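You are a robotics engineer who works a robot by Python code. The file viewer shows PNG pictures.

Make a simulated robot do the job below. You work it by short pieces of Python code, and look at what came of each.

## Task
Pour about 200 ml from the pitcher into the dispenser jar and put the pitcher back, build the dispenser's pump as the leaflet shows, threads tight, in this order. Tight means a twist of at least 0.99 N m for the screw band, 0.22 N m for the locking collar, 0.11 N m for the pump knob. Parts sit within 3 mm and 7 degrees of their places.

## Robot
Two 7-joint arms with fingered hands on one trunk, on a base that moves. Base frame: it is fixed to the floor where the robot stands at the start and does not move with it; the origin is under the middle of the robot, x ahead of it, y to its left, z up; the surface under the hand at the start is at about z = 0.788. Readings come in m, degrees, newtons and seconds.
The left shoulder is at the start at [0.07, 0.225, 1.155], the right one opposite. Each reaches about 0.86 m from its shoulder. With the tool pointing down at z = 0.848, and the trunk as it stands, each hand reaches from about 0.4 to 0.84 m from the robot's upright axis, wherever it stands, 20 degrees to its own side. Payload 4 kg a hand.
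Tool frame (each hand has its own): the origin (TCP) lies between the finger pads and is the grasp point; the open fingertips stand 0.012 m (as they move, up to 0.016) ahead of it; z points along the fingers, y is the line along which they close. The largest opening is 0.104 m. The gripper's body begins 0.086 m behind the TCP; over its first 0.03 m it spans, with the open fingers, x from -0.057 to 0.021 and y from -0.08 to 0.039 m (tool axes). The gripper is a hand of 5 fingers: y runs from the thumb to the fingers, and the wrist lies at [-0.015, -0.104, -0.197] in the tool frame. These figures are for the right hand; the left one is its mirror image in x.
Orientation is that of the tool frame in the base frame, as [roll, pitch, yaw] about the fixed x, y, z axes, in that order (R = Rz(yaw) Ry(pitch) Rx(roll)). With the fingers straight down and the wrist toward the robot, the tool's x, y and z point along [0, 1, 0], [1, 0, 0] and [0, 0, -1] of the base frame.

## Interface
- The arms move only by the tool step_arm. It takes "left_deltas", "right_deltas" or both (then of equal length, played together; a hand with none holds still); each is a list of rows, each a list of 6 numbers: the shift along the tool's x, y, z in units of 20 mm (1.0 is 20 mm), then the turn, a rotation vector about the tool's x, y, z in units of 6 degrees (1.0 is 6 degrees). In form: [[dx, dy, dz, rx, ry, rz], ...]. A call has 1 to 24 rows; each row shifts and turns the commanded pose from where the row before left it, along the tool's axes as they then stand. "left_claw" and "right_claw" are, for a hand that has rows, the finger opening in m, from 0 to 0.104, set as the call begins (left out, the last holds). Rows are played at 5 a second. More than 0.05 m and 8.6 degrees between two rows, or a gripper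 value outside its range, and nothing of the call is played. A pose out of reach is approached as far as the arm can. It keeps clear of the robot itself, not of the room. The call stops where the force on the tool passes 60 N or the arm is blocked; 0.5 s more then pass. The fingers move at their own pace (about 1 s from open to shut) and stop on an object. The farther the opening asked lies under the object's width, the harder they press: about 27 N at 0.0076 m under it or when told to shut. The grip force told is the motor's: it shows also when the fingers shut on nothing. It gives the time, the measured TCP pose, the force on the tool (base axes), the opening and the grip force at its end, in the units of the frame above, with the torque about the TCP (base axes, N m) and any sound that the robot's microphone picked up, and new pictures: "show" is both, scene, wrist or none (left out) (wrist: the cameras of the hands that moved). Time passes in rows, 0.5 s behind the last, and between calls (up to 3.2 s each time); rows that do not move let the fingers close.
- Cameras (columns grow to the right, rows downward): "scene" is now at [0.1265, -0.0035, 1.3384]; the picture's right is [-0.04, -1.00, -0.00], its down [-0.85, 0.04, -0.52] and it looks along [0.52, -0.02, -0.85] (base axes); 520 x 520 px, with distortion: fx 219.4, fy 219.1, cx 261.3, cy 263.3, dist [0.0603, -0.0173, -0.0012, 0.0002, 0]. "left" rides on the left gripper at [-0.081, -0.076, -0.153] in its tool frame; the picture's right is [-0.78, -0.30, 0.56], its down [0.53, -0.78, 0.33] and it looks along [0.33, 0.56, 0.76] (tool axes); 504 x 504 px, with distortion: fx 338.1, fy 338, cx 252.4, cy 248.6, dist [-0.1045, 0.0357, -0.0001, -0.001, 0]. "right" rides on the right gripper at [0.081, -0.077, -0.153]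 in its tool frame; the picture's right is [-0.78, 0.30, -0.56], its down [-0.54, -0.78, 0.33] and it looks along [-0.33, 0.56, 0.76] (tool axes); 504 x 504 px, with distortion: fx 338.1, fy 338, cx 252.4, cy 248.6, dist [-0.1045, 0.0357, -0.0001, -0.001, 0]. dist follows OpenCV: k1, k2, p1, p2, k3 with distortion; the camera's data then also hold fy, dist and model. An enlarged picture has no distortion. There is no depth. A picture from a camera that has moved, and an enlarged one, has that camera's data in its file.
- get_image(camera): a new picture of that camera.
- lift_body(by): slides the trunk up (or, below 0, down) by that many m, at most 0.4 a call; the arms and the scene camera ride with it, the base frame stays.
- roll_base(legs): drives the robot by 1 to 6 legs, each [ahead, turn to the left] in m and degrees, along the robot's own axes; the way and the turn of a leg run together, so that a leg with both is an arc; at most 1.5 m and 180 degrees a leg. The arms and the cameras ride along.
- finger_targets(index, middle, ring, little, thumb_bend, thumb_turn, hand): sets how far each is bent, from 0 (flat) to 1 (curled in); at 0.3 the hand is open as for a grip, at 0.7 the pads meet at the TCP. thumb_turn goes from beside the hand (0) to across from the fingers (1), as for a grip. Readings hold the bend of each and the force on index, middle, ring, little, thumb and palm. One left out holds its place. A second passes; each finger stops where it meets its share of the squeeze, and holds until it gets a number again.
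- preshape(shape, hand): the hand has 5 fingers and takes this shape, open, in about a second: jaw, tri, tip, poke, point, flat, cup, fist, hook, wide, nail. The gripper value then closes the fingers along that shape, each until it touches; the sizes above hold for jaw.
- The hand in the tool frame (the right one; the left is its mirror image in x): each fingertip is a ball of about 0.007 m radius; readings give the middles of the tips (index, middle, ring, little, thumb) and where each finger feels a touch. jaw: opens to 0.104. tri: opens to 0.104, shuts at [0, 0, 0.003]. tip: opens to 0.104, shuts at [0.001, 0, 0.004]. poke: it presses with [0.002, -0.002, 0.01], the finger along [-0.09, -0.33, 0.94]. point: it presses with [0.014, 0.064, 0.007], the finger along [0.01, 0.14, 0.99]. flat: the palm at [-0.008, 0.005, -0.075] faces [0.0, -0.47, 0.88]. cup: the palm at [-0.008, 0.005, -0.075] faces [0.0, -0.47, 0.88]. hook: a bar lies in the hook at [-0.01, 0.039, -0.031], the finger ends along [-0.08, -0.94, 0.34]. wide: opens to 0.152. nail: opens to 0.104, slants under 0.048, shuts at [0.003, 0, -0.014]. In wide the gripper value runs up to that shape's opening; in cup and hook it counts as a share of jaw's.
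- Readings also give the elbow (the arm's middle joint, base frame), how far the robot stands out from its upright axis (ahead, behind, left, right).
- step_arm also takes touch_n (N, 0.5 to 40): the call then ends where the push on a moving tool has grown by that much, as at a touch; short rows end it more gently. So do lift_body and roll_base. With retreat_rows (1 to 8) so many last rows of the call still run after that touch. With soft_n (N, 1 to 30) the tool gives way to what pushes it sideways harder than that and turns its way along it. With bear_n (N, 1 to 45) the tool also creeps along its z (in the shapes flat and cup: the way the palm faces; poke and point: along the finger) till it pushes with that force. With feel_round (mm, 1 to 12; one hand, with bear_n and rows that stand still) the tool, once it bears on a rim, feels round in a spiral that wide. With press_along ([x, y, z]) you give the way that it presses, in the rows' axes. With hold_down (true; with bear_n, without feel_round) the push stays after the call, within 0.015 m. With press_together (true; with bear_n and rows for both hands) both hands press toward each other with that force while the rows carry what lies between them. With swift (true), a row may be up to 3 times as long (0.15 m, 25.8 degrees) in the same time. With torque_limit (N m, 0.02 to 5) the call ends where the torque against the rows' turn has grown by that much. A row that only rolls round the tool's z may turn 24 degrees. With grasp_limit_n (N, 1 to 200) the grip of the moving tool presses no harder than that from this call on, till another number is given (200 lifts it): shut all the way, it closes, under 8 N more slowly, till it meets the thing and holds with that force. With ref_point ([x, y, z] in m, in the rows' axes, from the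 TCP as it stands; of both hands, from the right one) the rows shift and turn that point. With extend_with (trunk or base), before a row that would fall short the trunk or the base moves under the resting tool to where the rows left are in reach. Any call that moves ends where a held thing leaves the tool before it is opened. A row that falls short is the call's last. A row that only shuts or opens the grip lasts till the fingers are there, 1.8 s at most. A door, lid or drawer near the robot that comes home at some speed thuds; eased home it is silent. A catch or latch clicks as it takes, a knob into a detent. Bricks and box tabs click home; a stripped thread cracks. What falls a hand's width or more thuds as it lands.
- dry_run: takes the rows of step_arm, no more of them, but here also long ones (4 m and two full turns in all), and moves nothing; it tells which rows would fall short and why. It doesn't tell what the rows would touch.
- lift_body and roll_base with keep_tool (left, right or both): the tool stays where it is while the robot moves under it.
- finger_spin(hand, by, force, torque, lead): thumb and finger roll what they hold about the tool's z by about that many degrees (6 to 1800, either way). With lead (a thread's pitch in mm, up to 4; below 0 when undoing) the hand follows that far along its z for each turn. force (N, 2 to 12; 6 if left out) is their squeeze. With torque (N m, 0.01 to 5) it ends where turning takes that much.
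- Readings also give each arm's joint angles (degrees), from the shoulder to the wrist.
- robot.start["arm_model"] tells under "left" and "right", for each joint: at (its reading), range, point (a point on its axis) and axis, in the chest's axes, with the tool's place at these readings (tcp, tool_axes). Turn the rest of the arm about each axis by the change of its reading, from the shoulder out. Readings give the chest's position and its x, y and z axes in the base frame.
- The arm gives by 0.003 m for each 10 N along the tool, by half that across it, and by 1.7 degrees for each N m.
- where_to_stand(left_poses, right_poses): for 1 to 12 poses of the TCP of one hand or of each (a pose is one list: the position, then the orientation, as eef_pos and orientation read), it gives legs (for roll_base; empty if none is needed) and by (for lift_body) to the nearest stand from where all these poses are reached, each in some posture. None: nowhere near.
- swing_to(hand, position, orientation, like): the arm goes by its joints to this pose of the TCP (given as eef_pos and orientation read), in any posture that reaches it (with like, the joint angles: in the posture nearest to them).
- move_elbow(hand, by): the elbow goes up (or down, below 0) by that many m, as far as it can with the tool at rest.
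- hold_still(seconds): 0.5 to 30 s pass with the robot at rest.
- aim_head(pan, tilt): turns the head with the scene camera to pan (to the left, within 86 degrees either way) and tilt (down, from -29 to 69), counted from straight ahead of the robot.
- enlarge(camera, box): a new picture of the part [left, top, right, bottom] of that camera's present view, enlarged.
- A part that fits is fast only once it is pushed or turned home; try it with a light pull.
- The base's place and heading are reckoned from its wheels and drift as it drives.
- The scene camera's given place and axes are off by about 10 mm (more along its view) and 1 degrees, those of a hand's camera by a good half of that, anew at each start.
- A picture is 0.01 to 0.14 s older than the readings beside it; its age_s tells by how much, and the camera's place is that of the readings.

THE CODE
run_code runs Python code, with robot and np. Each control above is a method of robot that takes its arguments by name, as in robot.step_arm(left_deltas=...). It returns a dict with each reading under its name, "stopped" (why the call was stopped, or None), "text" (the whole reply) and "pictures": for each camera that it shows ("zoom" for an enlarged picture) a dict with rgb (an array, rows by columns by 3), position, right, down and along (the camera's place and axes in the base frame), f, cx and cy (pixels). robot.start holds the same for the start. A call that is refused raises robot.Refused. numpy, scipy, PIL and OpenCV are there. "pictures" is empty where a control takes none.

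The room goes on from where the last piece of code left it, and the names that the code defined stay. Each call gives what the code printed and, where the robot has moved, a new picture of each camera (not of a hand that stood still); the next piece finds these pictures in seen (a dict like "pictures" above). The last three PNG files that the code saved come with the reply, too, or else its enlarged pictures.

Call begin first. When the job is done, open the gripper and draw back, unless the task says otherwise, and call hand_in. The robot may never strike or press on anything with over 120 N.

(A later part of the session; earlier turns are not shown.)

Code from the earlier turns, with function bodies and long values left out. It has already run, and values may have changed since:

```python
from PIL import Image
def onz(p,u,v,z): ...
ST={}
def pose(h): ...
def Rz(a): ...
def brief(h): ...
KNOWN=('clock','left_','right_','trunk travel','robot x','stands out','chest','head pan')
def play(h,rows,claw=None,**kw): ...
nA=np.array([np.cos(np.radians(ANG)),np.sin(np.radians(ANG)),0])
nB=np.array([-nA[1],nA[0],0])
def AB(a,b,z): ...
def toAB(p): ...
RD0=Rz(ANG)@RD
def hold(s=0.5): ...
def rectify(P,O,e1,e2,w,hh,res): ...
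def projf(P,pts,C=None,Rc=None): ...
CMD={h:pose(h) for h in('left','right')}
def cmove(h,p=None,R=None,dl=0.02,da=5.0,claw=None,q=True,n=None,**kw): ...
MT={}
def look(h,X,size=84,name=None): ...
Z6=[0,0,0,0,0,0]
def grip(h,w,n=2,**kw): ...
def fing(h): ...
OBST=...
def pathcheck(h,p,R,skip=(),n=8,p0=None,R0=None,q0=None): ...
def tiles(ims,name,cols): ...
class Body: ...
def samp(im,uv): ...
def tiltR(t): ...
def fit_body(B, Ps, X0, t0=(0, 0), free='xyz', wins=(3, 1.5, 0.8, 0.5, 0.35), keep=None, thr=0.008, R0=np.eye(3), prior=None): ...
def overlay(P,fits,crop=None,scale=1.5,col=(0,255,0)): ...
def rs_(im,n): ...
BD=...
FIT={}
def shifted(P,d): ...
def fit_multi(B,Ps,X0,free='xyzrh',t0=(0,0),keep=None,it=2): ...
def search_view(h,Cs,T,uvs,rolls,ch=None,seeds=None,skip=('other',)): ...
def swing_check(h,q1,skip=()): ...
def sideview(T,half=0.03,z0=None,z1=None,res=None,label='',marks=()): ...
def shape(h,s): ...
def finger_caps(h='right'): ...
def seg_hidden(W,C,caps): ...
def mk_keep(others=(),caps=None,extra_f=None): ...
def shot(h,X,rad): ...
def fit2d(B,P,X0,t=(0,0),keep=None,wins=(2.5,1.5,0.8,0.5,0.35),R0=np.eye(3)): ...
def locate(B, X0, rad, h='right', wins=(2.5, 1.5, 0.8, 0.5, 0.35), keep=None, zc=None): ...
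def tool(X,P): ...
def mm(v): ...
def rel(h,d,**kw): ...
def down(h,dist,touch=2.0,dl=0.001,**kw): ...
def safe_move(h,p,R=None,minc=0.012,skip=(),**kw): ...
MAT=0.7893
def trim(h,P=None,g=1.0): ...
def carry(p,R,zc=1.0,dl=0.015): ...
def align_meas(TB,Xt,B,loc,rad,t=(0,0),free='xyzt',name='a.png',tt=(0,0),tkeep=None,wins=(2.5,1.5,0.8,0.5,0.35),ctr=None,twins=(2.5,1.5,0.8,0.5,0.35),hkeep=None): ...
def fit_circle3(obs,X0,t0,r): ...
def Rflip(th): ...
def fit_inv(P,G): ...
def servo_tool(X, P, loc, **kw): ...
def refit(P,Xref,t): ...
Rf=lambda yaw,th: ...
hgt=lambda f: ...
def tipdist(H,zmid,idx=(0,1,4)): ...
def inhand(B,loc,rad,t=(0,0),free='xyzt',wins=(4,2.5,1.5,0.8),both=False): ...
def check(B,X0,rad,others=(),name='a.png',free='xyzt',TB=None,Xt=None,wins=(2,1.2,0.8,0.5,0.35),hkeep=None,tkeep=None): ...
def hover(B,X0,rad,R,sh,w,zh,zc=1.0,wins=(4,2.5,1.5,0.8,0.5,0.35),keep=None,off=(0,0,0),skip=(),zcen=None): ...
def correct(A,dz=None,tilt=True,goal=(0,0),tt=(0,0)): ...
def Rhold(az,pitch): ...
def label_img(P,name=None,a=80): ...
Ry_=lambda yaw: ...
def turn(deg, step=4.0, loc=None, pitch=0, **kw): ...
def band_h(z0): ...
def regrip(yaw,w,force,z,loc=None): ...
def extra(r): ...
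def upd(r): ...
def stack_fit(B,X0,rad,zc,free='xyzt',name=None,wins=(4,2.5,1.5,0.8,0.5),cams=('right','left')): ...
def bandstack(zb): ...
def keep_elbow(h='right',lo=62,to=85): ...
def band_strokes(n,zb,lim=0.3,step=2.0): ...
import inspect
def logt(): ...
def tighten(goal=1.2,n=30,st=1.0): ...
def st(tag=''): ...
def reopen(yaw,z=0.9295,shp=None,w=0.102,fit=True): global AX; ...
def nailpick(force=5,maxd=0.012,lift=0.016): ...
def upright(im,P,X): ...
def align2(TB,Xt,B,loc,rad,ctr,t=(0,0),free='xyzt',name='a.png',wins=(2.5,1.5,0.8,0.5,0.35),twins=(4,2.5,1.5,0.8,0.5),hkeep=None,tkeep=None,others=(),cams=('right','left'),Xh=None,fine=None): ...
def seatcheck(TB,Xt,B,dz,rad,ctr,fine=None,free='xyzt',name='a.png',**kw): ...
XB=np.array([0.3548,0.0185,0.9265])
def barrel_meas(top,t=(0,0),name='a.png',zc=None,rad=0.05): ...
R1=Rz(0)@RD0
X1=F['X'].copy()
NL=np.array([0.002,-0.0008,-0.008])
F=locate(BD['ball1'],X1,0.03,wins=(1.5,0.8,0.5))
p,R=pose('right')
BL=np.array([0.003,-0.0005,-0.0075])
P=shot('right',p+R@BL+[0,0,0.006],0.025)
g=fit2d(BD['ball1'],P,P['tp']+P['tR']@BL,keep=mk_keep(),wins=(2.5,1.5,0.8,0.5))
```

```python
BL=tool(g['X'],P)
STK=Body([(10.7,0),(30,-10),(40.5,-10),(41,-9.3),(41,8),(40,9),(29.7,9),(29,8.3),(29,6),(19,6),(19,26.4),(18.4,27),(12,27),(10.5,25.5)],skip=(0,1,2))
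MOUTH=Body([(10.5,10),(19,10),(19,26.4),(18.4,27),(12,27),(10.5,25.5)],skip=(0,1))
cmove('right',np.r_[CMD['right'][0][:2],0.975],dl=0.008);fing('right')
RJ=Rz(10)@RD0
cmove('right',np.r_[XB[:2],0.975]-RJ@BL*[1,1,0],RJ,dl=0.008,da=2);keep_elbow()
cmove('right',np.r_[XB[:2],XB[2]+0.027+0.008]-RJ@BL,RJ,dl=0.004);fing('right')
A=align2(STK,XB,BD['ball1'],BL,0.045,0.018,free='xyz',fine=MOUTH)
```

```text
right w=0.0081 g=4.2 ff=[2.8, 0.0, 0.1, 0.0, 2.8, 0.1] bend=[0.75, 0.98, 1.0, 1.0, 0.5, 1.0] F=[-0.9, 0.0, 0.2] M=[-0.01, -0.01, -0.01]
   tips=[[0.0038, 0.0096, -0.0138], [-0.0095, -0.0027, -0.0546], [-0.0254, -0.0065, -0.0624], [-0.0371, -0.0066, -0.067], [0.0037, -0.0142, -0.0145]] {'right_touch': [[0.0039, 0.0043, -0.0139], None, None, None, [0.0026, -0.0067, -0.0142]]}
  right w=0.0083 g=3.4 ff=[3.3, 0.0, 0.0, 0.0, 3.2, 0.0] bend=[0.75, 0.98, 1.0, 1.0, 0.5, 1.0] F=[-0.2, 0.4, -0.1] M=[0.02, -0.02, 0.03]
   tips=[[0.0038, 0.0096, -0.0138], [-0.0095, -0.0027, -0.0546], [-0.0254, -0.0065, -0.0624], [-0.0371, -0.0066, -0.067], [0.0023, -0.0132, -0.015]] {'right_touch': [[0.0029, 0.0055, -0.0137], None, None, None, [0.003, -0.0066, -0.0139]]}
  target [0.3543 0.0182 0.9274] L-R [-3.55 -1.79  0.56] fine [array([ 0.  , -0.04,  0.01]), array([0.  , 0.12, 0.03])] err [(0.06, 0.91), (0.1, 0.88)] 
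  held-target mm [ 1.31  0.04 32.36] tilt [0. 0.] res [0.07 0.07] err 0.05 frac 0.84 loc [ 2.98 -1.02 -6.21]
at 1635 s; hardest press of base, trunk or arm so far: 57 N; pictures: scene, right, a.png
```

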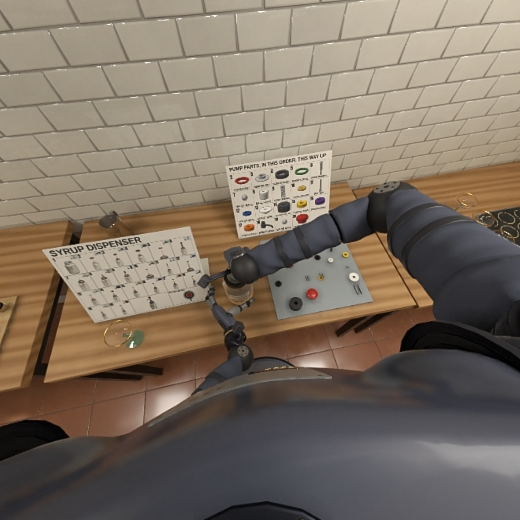

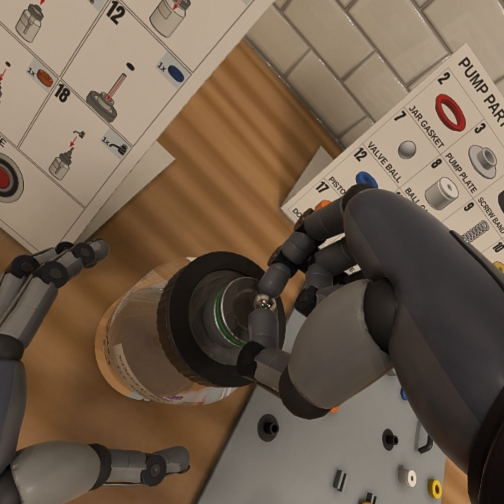

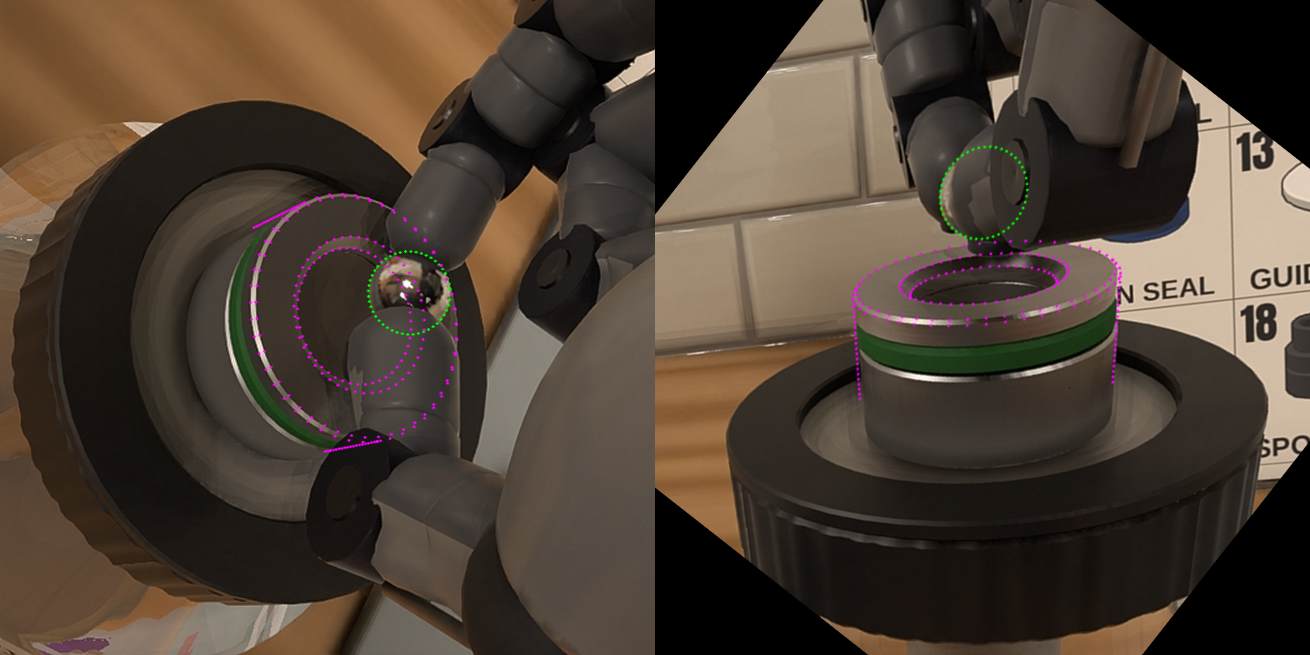

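```python
correct(A,dz=0.0295,tilt=False)
r=grip('right',0.018,3);print([l for l in r['text'].split('\n') if not l.startswith(KNOWN)])
r=hold(1.0);print(extra(r))
rel('right',[0,0,0.02],dl=0.005)
def borelook(zc=1.10,yaw=10,name='a.png',gain=1.0,d=(0,0),zt=0.9):
    R=Rz(yaw)@RD0;p=np.r_[XB[:2]+d,zc]-R@MT['right'][0];z0=CMD['right'][0][2]
    zz=max(z0,p[2]);cmove('right',np.r_[CMD['right'][0][:2],zz],dl=0.01);safe_move('right',np.r_[p[:2],zz],R,minc=0.0,dl=0.015);safe_move('right',p,R,minc=0.0,dl=0.01);hold()
    P=look('right',np.r_[XB[:2],zt],84);print(P['position'][:2]-XB[:2])
    im=ortho_z(P,np.r_[XB[:2],XB[2]+0.027],0.021,0.00006)
    Image.fromarray(np.clip(255*(im/255.)**(0.7)*gain,0,255).astype(np.uint8)).save(name);return P
def ortho_z(P,X,half,res):
    im,_=rectify(P,X+half*nA+half*nB,-nB,-nA,2*half,2*half,res);return np.ascontiguousarray(im)
P=borelook(1.12)
```

```text
! ['heard: thud']
  right w=0.0189 g=0.0 ff=[0.1, 0.0, 0.1, 0.0, 0.1, 0.0] bend=[0.72, 0.93, 0.96, 0.97, 0.5, 1.0] F=[-0.2, -0.2, 0.3] M=[0.0, -0.05, 0.0]
   tips=[[0.0034, 0.0166, -0.0141], [-0.0097, -0.0042, -0.0476], [-0.0233, -0.0081, -0.0576], [-0.0364, -0.0069, -0.0632], [0.0022, -0.0169, -0.0144]] {}
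["right joints allow a turn about the tool's z of: [110.0, -210.0]", 'heard: thud', 'hardest press of base, trunk or arm so far: 57 N', 'stops so far: 1']
[]
[ 0.0011 -0.0013]
at 1643 s; hardest press of base, trunk or arm so far: 57 N; pictures: scene, right, a.png
```

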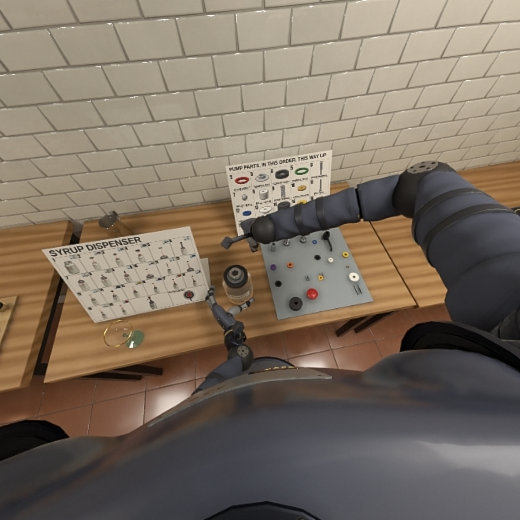

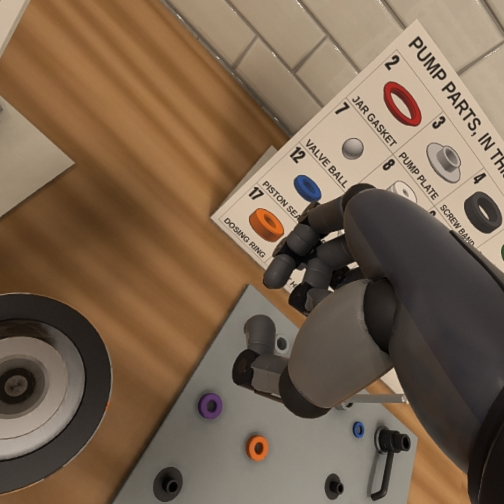

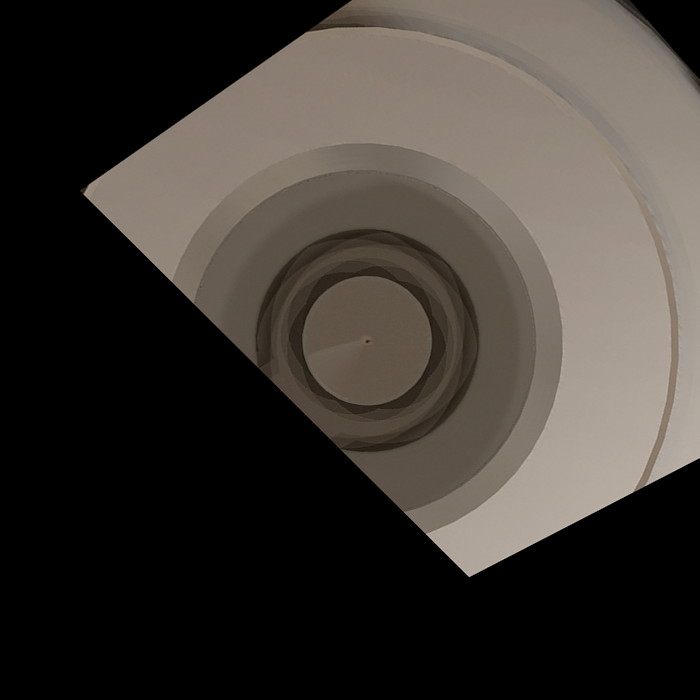

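```python
def goto_part(B,X0,rad,R,sh,w,zh,off,wins=(4,2.5,1.5,0.8,0.5,0.35),skip=(),zc=1.0,name='a.png',keep=None):
    F=hover(B,np.r_[X0[:2],MAT] if len(X0)==2 else X0,rad,R,sh,w,zh,zc=zc,off=off,wins=wins,skip=skip,keep=keep);keep_elbow()
    if name: Image.fromarray(overlay(F['P'],[F])).save(name)
    return F
Xc=np.r_[FIT['cage']['X'][:2],MAT];RC=Rz(20)@RD0;NL=np.array([0.0025,-0.0008,0])
F=goto_part(BD['cage'],Xc,0.025,RC,'nail',0.034,0.815,NL)
print(mm(tool(F['X'],F['P'])))
g=fit_body(BD['cage'],[F['P']],F['X'],free='xyz',keep=mk_keep(),wins=(0.8,0.5,0.35));print(g['X'],g['err'])
```

```text
located [ 0.4014 -0.4439  0.7893] shift [-0.51  0.3   0.  ] err 0.16 frac 0.84 q [49.2, 50.5, -107.0, 61.9, 43.7, 2.4, 40.7]
[ 3.7  -1.33 24.77]
[ 0.4855 -0.353   0.7865] 0.11444413462827918
at 1652 s; hardest press of base, trunk or arm so far: 57 N; pictures: scene, right, a.png
```

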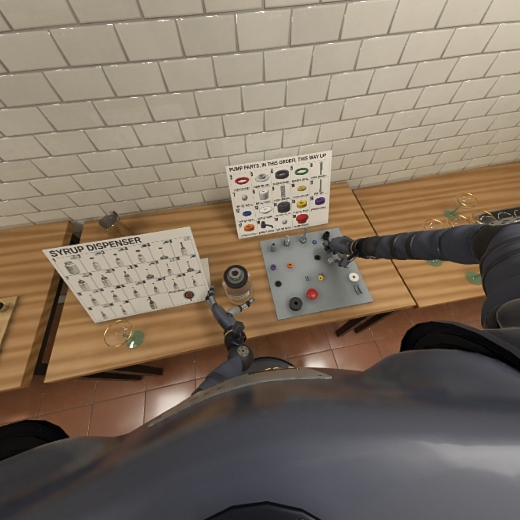

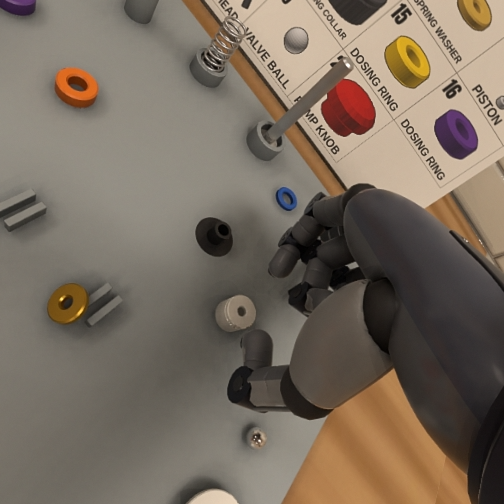

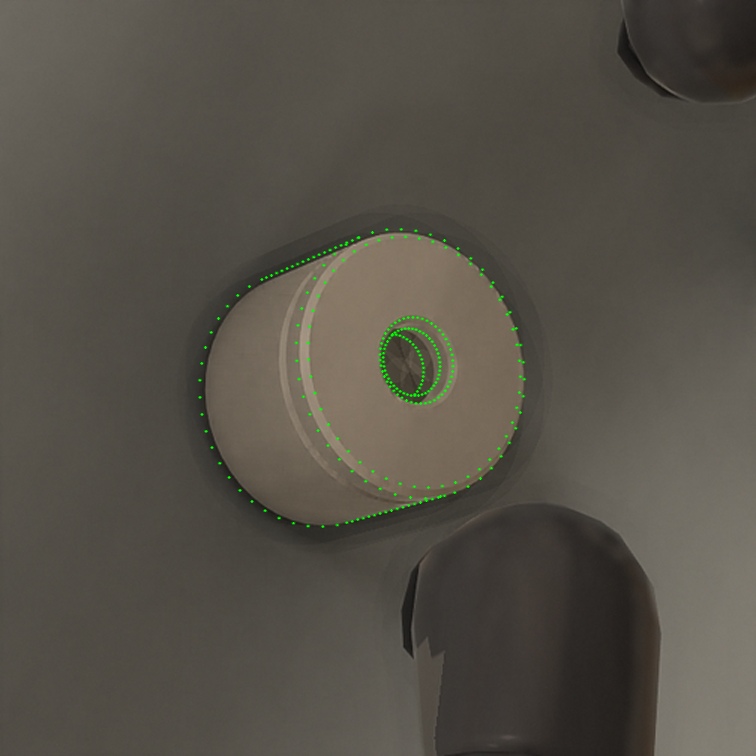

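```python
def cageB(R,H): return Body([(0,0),(R-.6,0),(R,.6),(R,H-.7),(R-.7,H),(3.2,H),(2.5,H-.7),(2.5,H-3),(0,H-3)])
best=[]
for R_ in (9.5,9.7,9.85,10):
    for H_ in (15,15.5,16,16.5):
        g=fit_body(cageB(R_,H_),[F['P']],F['X'],free='xy',keep=mk_keep(),wins=(0.8,0.5,0.35));best.append((round(g['err'],3),round(g['frac'],2),R_,H_))
print(sorted(best)[:5])
_,_,R_,H_=sorted(best)[0];BD['cage']=cageB(R_,H_)
F=fit_body(BD['cage'],[F['P']],F['X'],free='xy',keep=mk_keep(),wins=(0.8,0.5,0.35))|{'P':F['P']};Xc=F['X'].copy()
RC=Rz(8)@RD0
CL=np.array([0.0025,-0.0008,-0.0143-0.003+H_/1000])   # cage bottom in the tool frame: tip centres 3 mm under its top
cmove('right',Xc+[0,0,0.016]-RC@CL,RC,dl=0.003,da=2);hold()
F=locate(BD['cage'],Xc,0.025);print(mm(tool(F['X'],F['P'])),F['err'],ST['right_joint angles'])
servo_tool(F['X'],F['P'],CL,dl=0.003,touch_n=2)
grip('right',0.0,6,grasp_limit_n=5);hold();fing('right')
rel('right',[0,0,0.02],dl=0.005);hold();fing('right')
G=inhand(BD['cage'],CL,0.025);Image.fromarray(overlay(G['P'],[G])).save('a.png')
```

```text
[(0.103, 0.82, 9.85, 16.5), (0.107, 0.82, 9.85, 15.5), (0.114, 0.83, 9.85, 16), (0.119, 0.72, 9.5, 15.5), (0.128, 0.87, 10, 15)]
[ 3.74 -0.73 14.96] 0.10613315617880101 [30.2, 49.8, -74.5, 64.5, 31.9, -11.8, 42.7]
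  right w=0.0134 g=5.1 ff=[5.9, 0.0, 0.0, 0.1, 6.1, 0.0] bend=[0.73, 0.98, 1.0, 1.0, 0.5, 1.0] F=[0.4, 0.2, 0.4] M=[-0.02, -0.02, 0.01]
   tips=[[0.0024, 0.0136, -0.0126], [-0.0082, -0.0026, -0.0545], [-0.0252, -0.006, -0.0627], [-0.036, -0.0072, -0.0675], [0.0025, -0.0155, -0.0145]] {'right_touch': [[0.0018, 0.0085, -0.0122], None, None, None, [0.0035, -0.0107, -0.0129]]}
  right w=0.0137 g=4.4 ff=[6.8, 0.0, 0.0, 0.1, 6.8, 0.0] bend=[0.73, 1.0, 1.0, 1.0, 0.5, 1.0] F=[-0.6, 0.0, 1.4] M=[-0.01, -0.01, -0.03]
   tips=[[0.0024, 0.0136, -0.0126], [-0.0084, -0.002, -0.0569], [-0.0257, -0.0061, -0.0623], [-0.0372, -0.0056, -0.0684], [0.0025, -0.0155, -0.0145]] {'right_touch': [[0.0015, 0.0089, -0.0117], None, None, None, [0.002, -0.01, -0.0119]]}
  right w=0.0138 g=4.9 ff=[6.8, 0.1, 0.1, 0.0, 6.9, 0.0] bend=[0.73, 1.0, 1.0, 1.0, 0.5, 1.0] F=[-0.3, -0.6, 0.4] M=[0.04, 0.04, -0.01]
   tips=[[0.0024, 0.0136, -0.0126], [-0.0084, -0.002, -0.0569], [-0.0257, -0.0061, -0.0623], [-0.0372, -0.0056, -0.0684], [0.0025, -0.0155, -0.0145]] {'right_touch': [[0.0026, 0.0091, -0.0118], None, None, None, [0.0015, -0.0102, -0.012]]}
  in hand [ 2.03 -0.93  0.03] tilt [-1.1 -1. ] err 0.149 frac 0.83
at 1660 s; hardest press of base, trunk or arm so far: 57 N; pictures: scene, right, a.png
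```

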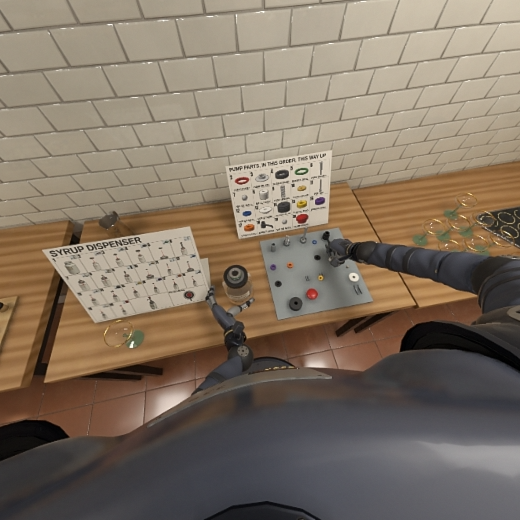

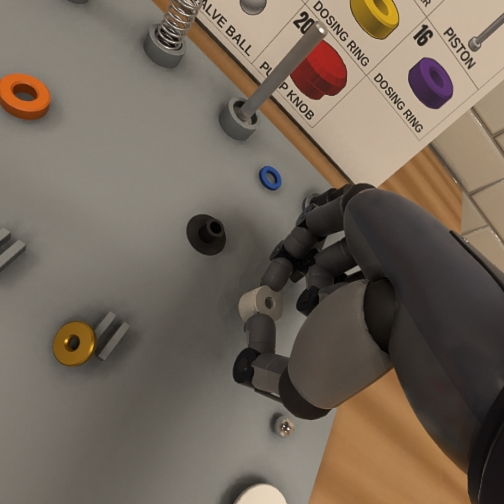

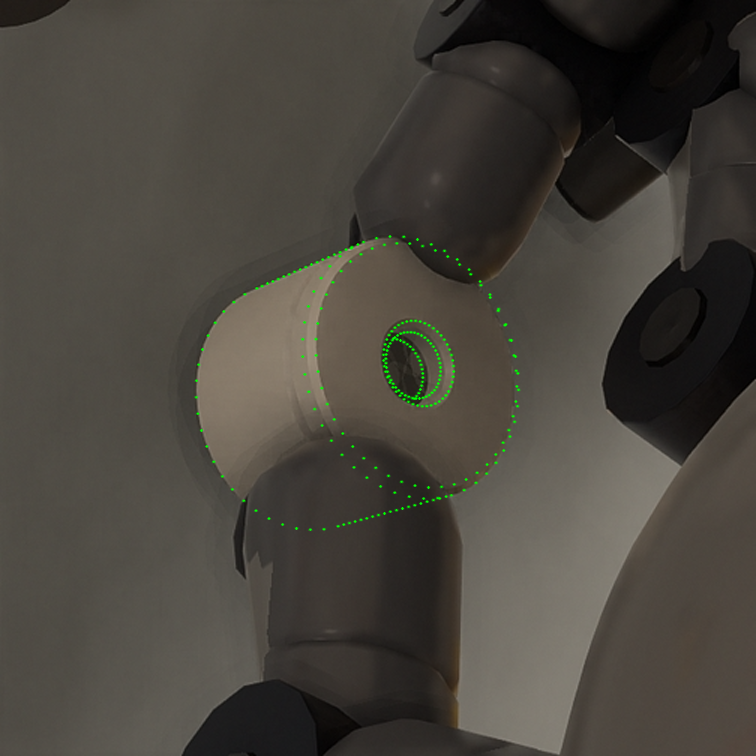

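```python
BD['cage']=cageB(9.85,16);CL=G['loc'].copy()
RJ=Rz(35)@RD0
def bring(loc,R,ztop,zc=0.985,dl=0.012):
    p0=CMD['right'][0];pt=np.r_[XB[:2],ztop]-R@np.array(loc);zc=max(zc,pt[2]+0.01)
    safe_move('right',np.r_[p0[:2],zc],minc=-1,dl=0.01)
    safe_move('right',np.r_[pt[:2],zc],R,minc=-1,dl=dl,da=3);keep_elbow()
    cmove('right',pt,R,dl=0.004);fing('right')
bring(CL,RJ,XB[2]+0.027+0.007)
A=align2(STK,XB,BD['cage'],CL,0.045,0.02,fine=MOUTH)
```

```text
right w=0.0134 g=4.9 ff=[6.1, 0.0, 0.0, 0.0, 6.2, 0.0] bend=[0.73, 1.0, 1.0, 1.0, 0.5, 1.0] F=[0.4, 0.5, 0.5] M=[-0.01, 0.01, -0.02]
   tips=[[0.0024, 0.0136, -0.0126], [-0.0084, -0.002, -0.0569], [-0.025, -0.0044, -0.0636], [-0.0372, -0.0056, -0.0684], [0.002, -0.0164, -0.0147]] {'right_touch': [[0.0028, 0.0084, -0.0122], None, None, None, [0.0027, -0.0099, -0.0128]]}
  target [0.355  0.0189 0.9272] L-R [-4.19 -2.42  0.75] fine [array([ 0.03, -0.04,  0.02]), array([-0.01,  0.18,  0.02])] err [(0.07, 0.89), (0.11, 0.86)] 
  held-target mm [-1.56  1.71 32.68] tilt [3.3 6.1] res [0.2 0.2] err 0.13 frac 0.74 loc [ 3.88 -0.92  0.68]
at 1674 s; hardest press of base, trunk or arm so far: 57 N; pictures: scene, right, a.png
```

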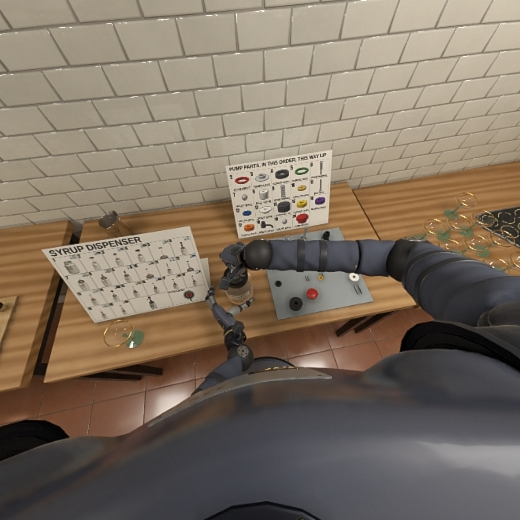

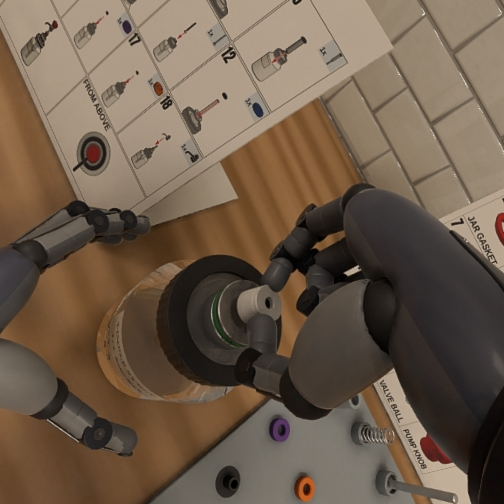

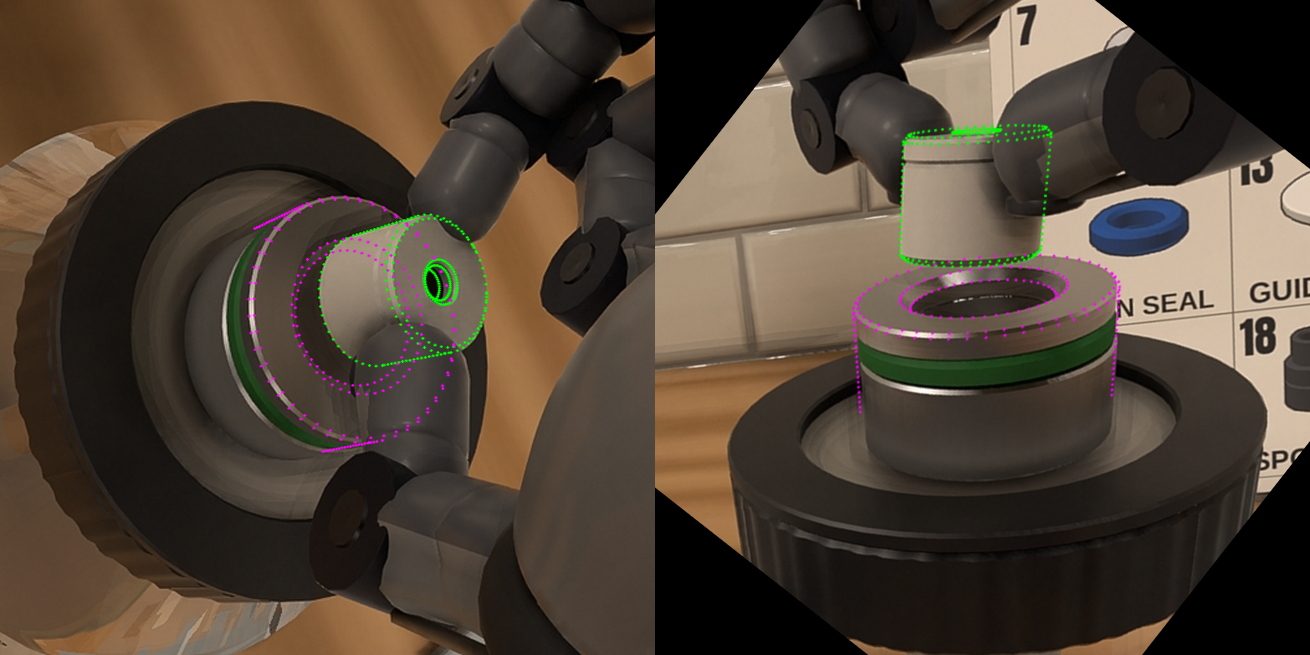

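```python
correct(A,dz=0.030)
A=align2(STK,XB,BD['cage'],A['loc'],0.045,0.02,fine=MOUTH)
```

```text
target [0.3552 0.0183 0.9272] L-R [-4.29 -1.78  0.75] fine [array([ 0.29, -0.18,  0.22]), array([0.22, 0.3 , 0.54])] err [(0.09, 0.91), (0.12, 0.87)] 
  held-target mm [-0.12 -0.21 29.65] tilt [-0.4  0.5] res [0.01 0.01] err 0.16 frac 0.75 loc [ 3.85 -0.95  0.84]
at 1675 s; hardest press of base, trunk or arm so far: 57 N; pictures: scene, right, a.png
```

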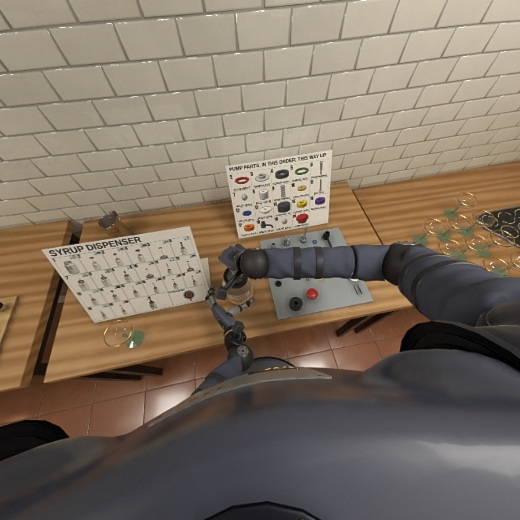

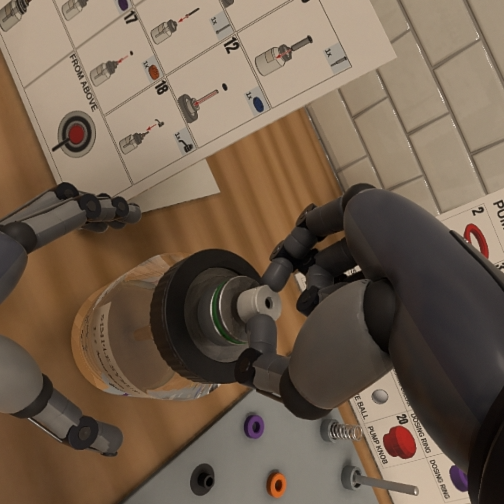

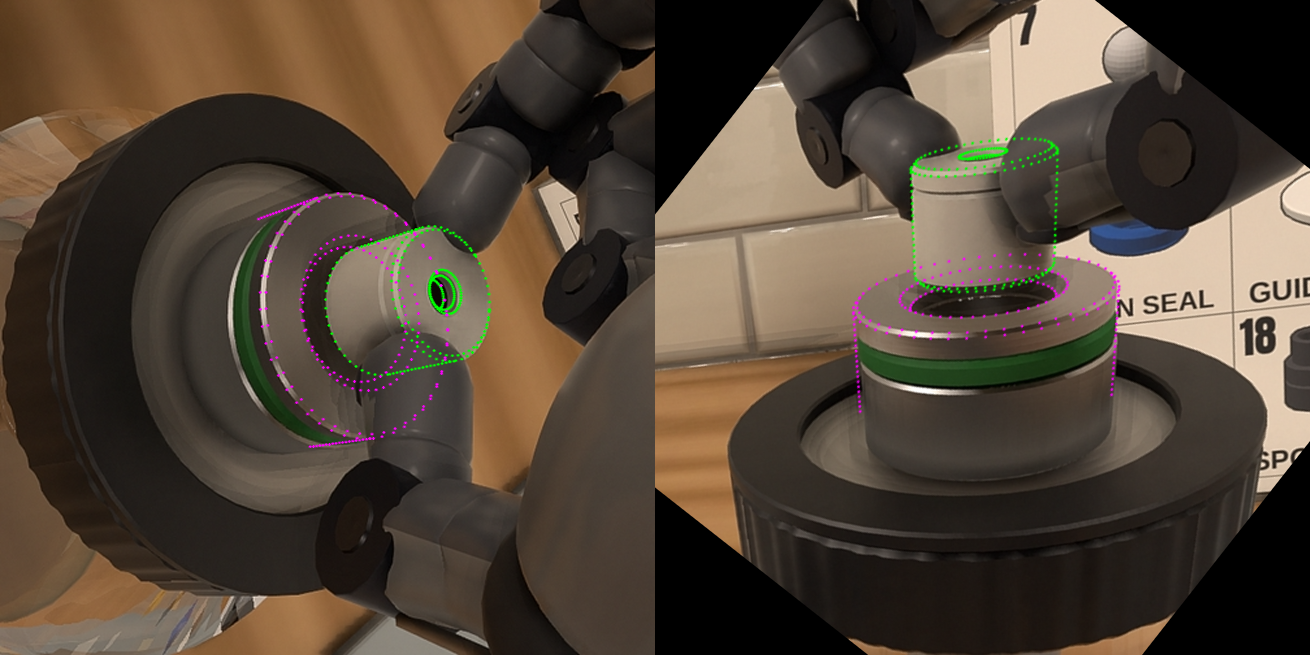

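```python
correct(A,tilt=False)
hit=down('right',0.009,touch=1.5,dl=0.001);hold();print(ST['right_mean force']);fing('right')
P1=look('left',XB+[0,0,0.028],100)
r=grip('right',0.028,3);hold(1.0)
P2=look('left',XB+[0,0,0.028],100)
tiles([upright(np.asarray(P['rgb']).astype(np.uint8),P,XB) for P in(P1,P2)],'b.png',2)
rel('right',[0,0,0.025],dl=0.005)
P=borelook(1.125,d=(0.0,0.0))
```

```text
down: hit=False z=0.9485 F=[-0.3, 0.0, -0.2] ff=[6.2, 0.0, 0.0, 0.0, 6.2, 0.0]
[-0.24, 0.02, -0.01]
  right w=0.0134 g=5.1 ff=[6.3, 0.0, 0.0, 0.0, 6.2, 0.0] bend=[0.73, 1.0, 1.0, 1.0, 0.5, 1.0] F=[0.1, -0.5, -0.1] M=[-0.01, 0.0, -0.01]
   tips=[[0.0024, 0.0136, -0.0126], [-0.0084, -0.002, -0.0569], [-0.025, -0.0044, -0.0636], [-0.0372, -0.0056, -0.0684], [0.002, -0.0164, -0.0147]] {'right_touch': [[0.004, 0.0091, -0.0119], None, None, None, [0.0017, -0.0088, -0.0123]]}
  right w=0.0286 g=0.1 ff=[0.0, 0.1, 0.0, 0.1, 0.0, 0.0] bend=[0.71, 0.93, 0.96, 0.97, 0.5, 1.0] F=[0.5, -0.7, -0.1] M=[0.02, 0.02, 0.01]
   tips=[[0.0016, 0.0226, -0.0139], [-0.0083, -0.0038, -0.0477], [-0.0243, -0.007, -0.0558], [-0.0356, -0.0088, -0.0627], [0.0019, -0.0213, -0.0149]] {}
[-0.0002 -0.0005]
at 1685 s; hardest press of base, trunk or arm so far: 57 N; pictures: scene, right, b.png, a.png
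```

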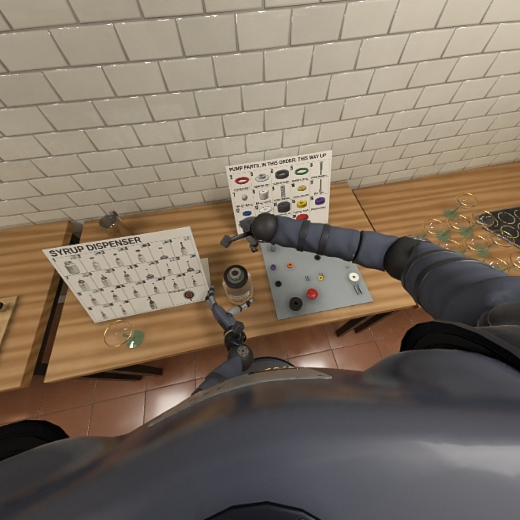

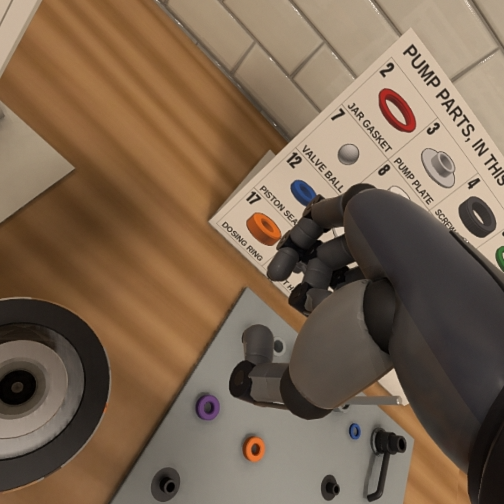

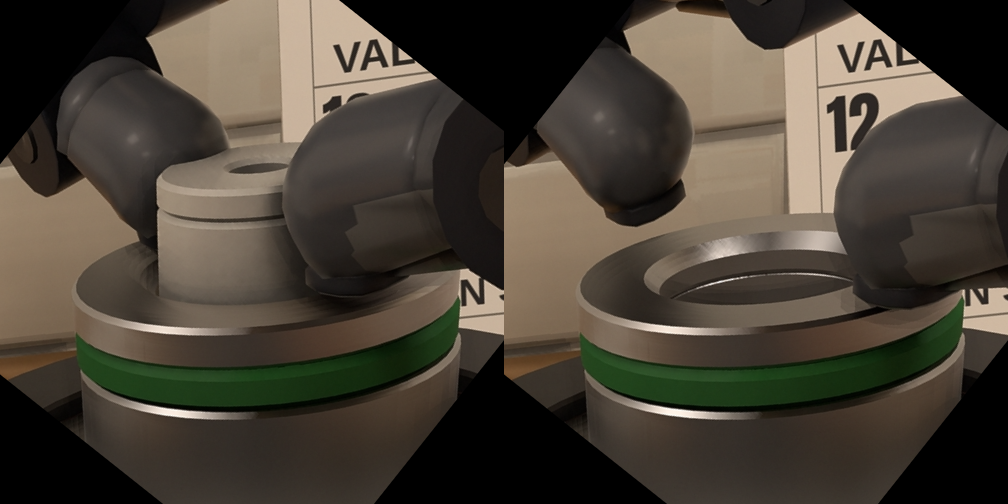

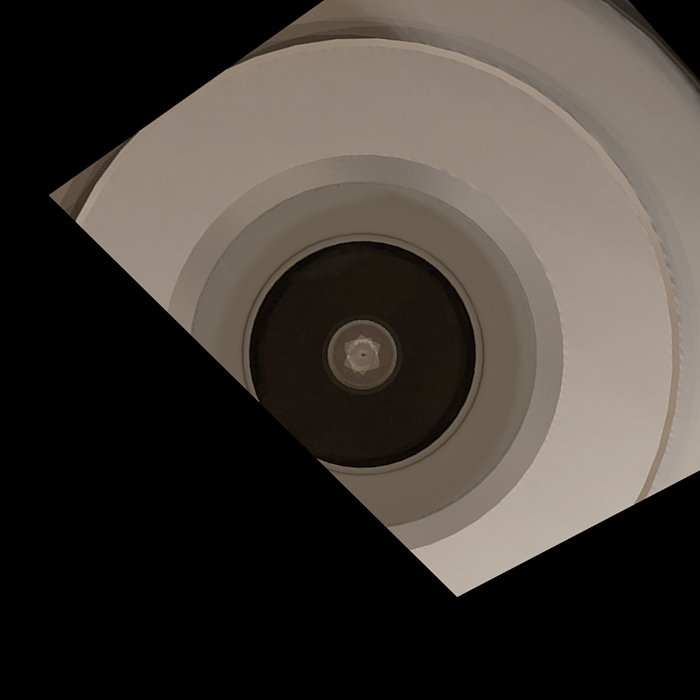

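```python
Xs=AB(0.526,-0.293,MAT);RS=Ry_(5)
cmove('right',np.r_[CMD['right'][0][:2],1.0],dl=0.01);shape('right','tri');play('right',[Z6],claw=0.036)
safe_move('right',np.r_[Xs[:2],1.0],RS);safe_move('right',np.r_[Xs[:2],0.858],RS,minc=-1,dl=0.01);hold();keep_elbow();brief('right')
P=shot('right',Xs+[0,0,0.028],0.032);trim('right',P,0.7)
SPR=Body([(7.6,0),(9.5,0),(9.5,50),(7.6,50)])
HOLD=Body([(10.5,0),(14,0),(14,14),(10.5,14)])
gh=fit_body(HOLD,[P],Xs,free='xy',keep=mk_keep([dict(B=SPR,X=Xs,R=np.eye(3))]),wins=(2.5,1.5,0.8,0.5));print(toAB(gh['X']),gh['err'],gh['frac'])
gs=fit_body(SPR,[P],gh['X'],free='xyt',keep=mk_keep([gh]),wins=(1.5,0.8,0.5));print(toAB(gs['X']),np.degrees(gs['t']),gs['err'],gs['frac'])
Image.fromarray(overlay(P,[gs,gh],scale=2)).save('a.png')
look('left',Xs+[0,0,0.03],84,'b.png');
```

```text
right: t=1695.9 p=[ 0.5749 -0.1795  0.8572] o=[179.1, 0.2, 106.7] F=[0.3, 1.1, -0.1] M=[0.02, -0.01, 0.01] w=0.0369 g=0.2 ff=[0.0, 0.0, 0.0, 0.0, 0.0, 0.1] q=[40.4, 28.9, -66.4, 57.9, 27.8, -32.5, 41.6] el=[0.2534, -0.3881, 1.1916]
[ 0.5259 -0.2934  0.7893] 0.1212866500784742 0.7650602409638554
[ 0.5236 -0.2908  0.7893] [1.5674 3.6735] 0.18912780599153556 0.6333333333333333
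at 1696 s; hardest press of base, trunk or arm so far: 57 N; pictures: scene, right, a.png, b.png
```

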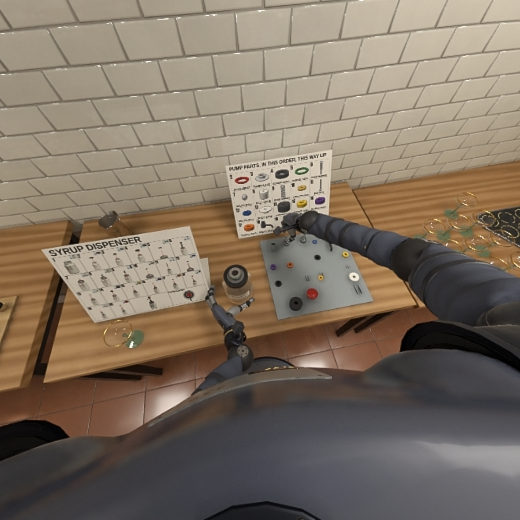

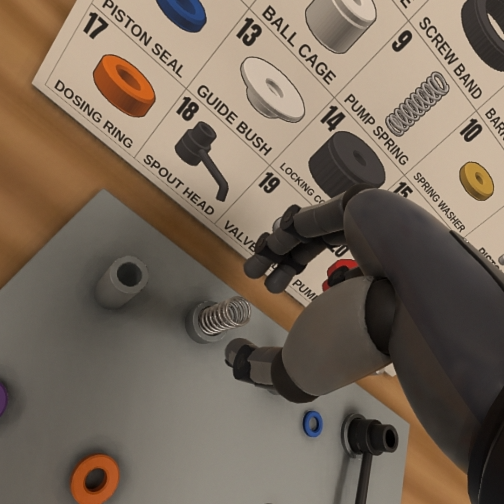

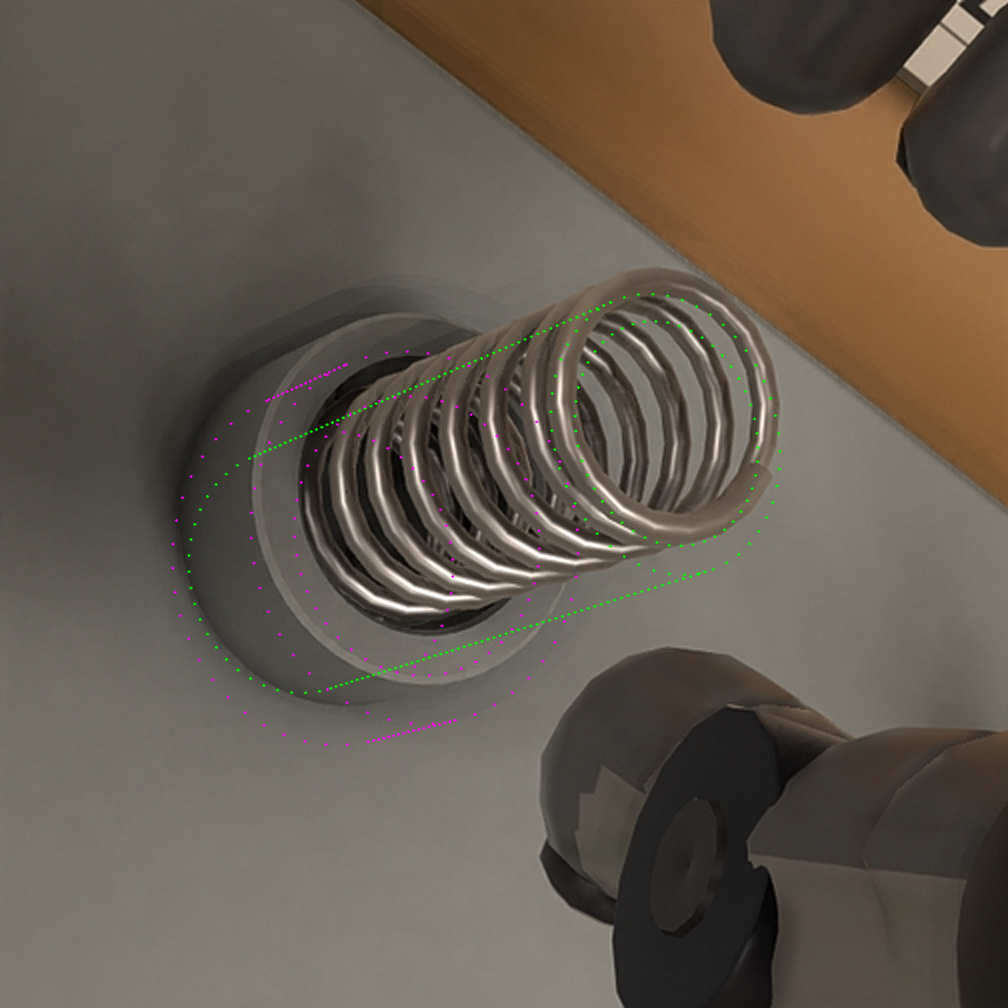

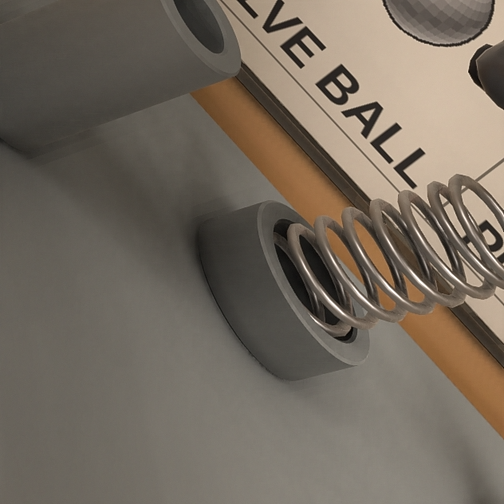

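```python
Xh_=onz(P,413/2-.25,497/2-.25,MAT+0.014)-[0,0,0.014];Xt_=onz(P,666/2-.25,407/2-.25,MAT+0.049);print(toAB(Xh_),toAB(Xt_))
gh=fit_body(HOLD,[P],Xh_,free='xy',keep=mk_keep([dict(B=Body([(0,0),(9.7,0),(9.7,50),(0,50)]),X=Xh_,R=np.eye(3))]),wins=(1.0,0.7,0.5));print(toAB(gh['X']),gh['err'],gh['frac'])
gs=dict(B=SPR,X=gh['X'],R=np.eye(3))
Image.fromarray(overlay(P,[gs,gh],scale=2)).save('a.png')
```

```text
[ 0.528  -0.2917  0.7893] [ 0.5284 -0.2923  0.8383]
[ 0.5285 -0.292   0.7893] 0.13555066780264405 0.9817073170731707
at 1696 s; hardest press of base, trunk or arm so far: 57 N; pictures: a.png
```

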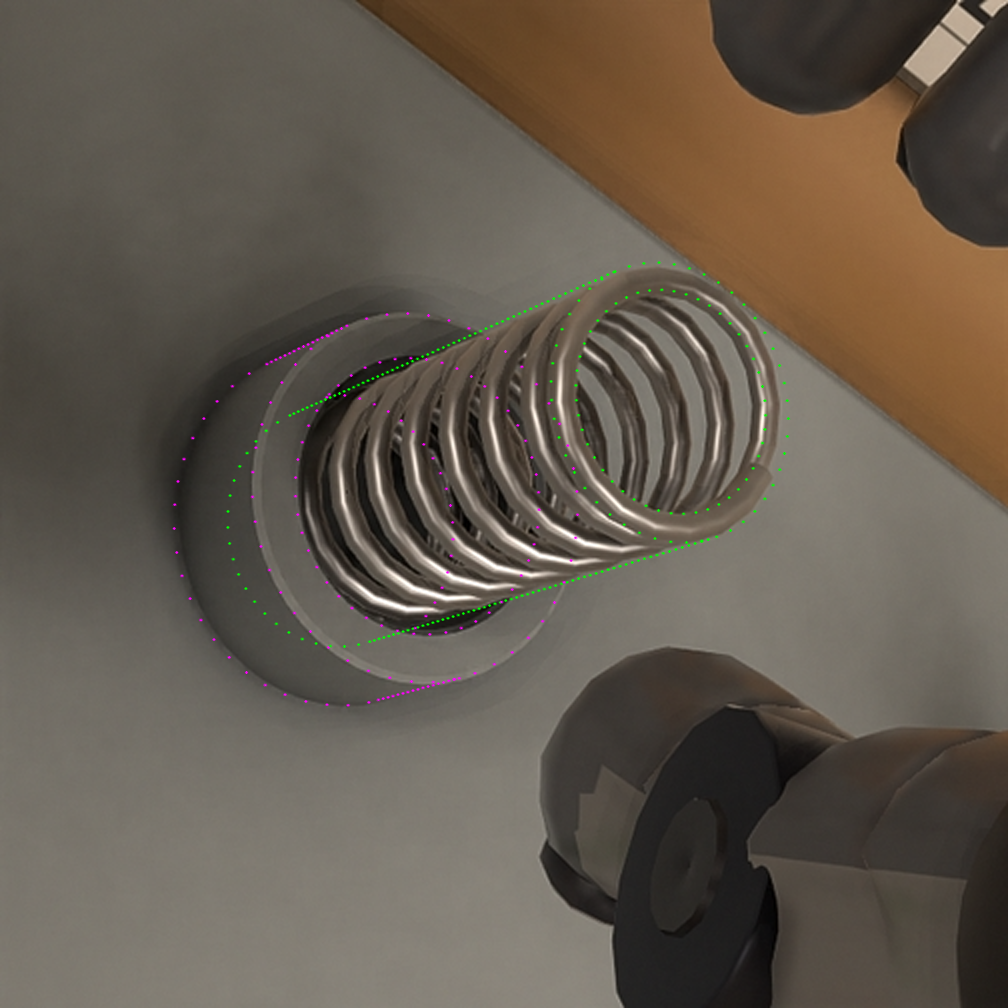

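```python
Xs=gh['X'].copy();SPR=Body([(7.6,0),(9.25,0),(9.25,49.5),(7.6,49.5)])
SL=np.array([0,-0.001,0.0455])
r=servo_tool(Xs,P,SL+[0,0,0.012],dl=0.004);r=rel('right',[0,0,-0.012],dl=0.003,touch_n=2)
print(mm(tool(Xs,dict(tp=pose('right')[0],tR=pose('right')[1]))))
grip('right',0.0,6,grasp_limit_n=5);hold();fing('right');print(ST['right_mean force'])
rel('right',[0,0,0.025],dl=0.003,touch_n=2);hold();fing('right')
p,R=pose('right');P=shot('right',p+R@SL+[0,0,0.028],0.032)
Image.fromarray(overlay(P,[dict(B=SPR,X=P['tp']+P['tR']@SL,R=np.eye(3))],scale=2)).save('a.png')
```

```text
[-1.29 -0.23 45.21]
  right w=0.0127 g=4.3 ff=[1.5, 3.2, 0.0, 0.0, 4.1, 0.0] bend=[0.68, 0.67, 1.0, 1.0, 0.62, 1.0] F=[0.3, -0.2, 0.1] M=[0.0, -0.02, 0.0]
   tips=[[0.0086, 0.0087, 0.0042], [-0.0088, 0.0115, 0.0046], [-0.0248, -0.0059, -0.0618], [-0.0369, -0.0069, -0.0676], [0.0008, -0.0168, 0.0028]] {'right_touch': [[0.0068, 0.0047, 0.0042], [-0.0063, 0.006, 0.0039], None, None, [0.0012, -0.0114, 0.0018]]}
  right w=0.0111 g=4.6 ff=[1.7, 3.2, 0.0, 0.0, 4.3, 0.0] bend=[0.68, 0.67, 1.0, 1.0, 0.63, 1.0] F=[0.5, 0.0, 0.0] M=[0.02, 0.05, -0.02]
   tips=[[0.0097, 0.0097, 0.004], [-0.0079, 0.011, 0.0044], [-0.0245, -0.005, -0.0631], [-0.0373, -0.0061, -0.0692], [-0.0002, -0.0171, 0.0028]] {'right_touch': [[0.0054, 0.0042, 0.0041], [-0.0052, 0.0053, 0.0035], None, None, [0.0004, -0.0106, 0.0025]]}
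[-0.19, 0.24, -0.19]
  right w=0.0112 g=5.3 ff=[2.0, 3.2, 0.1, 0.0, 4.8, 0.1] bend=[0.68, 0.67, 1.0, 1.0, 0.63, 1.0] F=[0.7, 0.4, -1.6] M=[0.0, -0.01, -0.01]
   tips=[[0.0097, 0.0097, 0.004], [-0.0079, 0.011, 0.0044], [-0.0245, -0.005, -0.0631], [-0.0373, -0.0061, -0.0692], [-0.0002, -0.0171, 0.0028]] {'right_touch': [[0.0058, 0.0049, 0.004], [-0.0054, 0.0064, 0.0043], None, None, [0.0007, -0.0114, 0.0034]]}
at 1704 s; hardest press of base, trunk or arm so far: 57 N; pictures: scene, right, a.png
```

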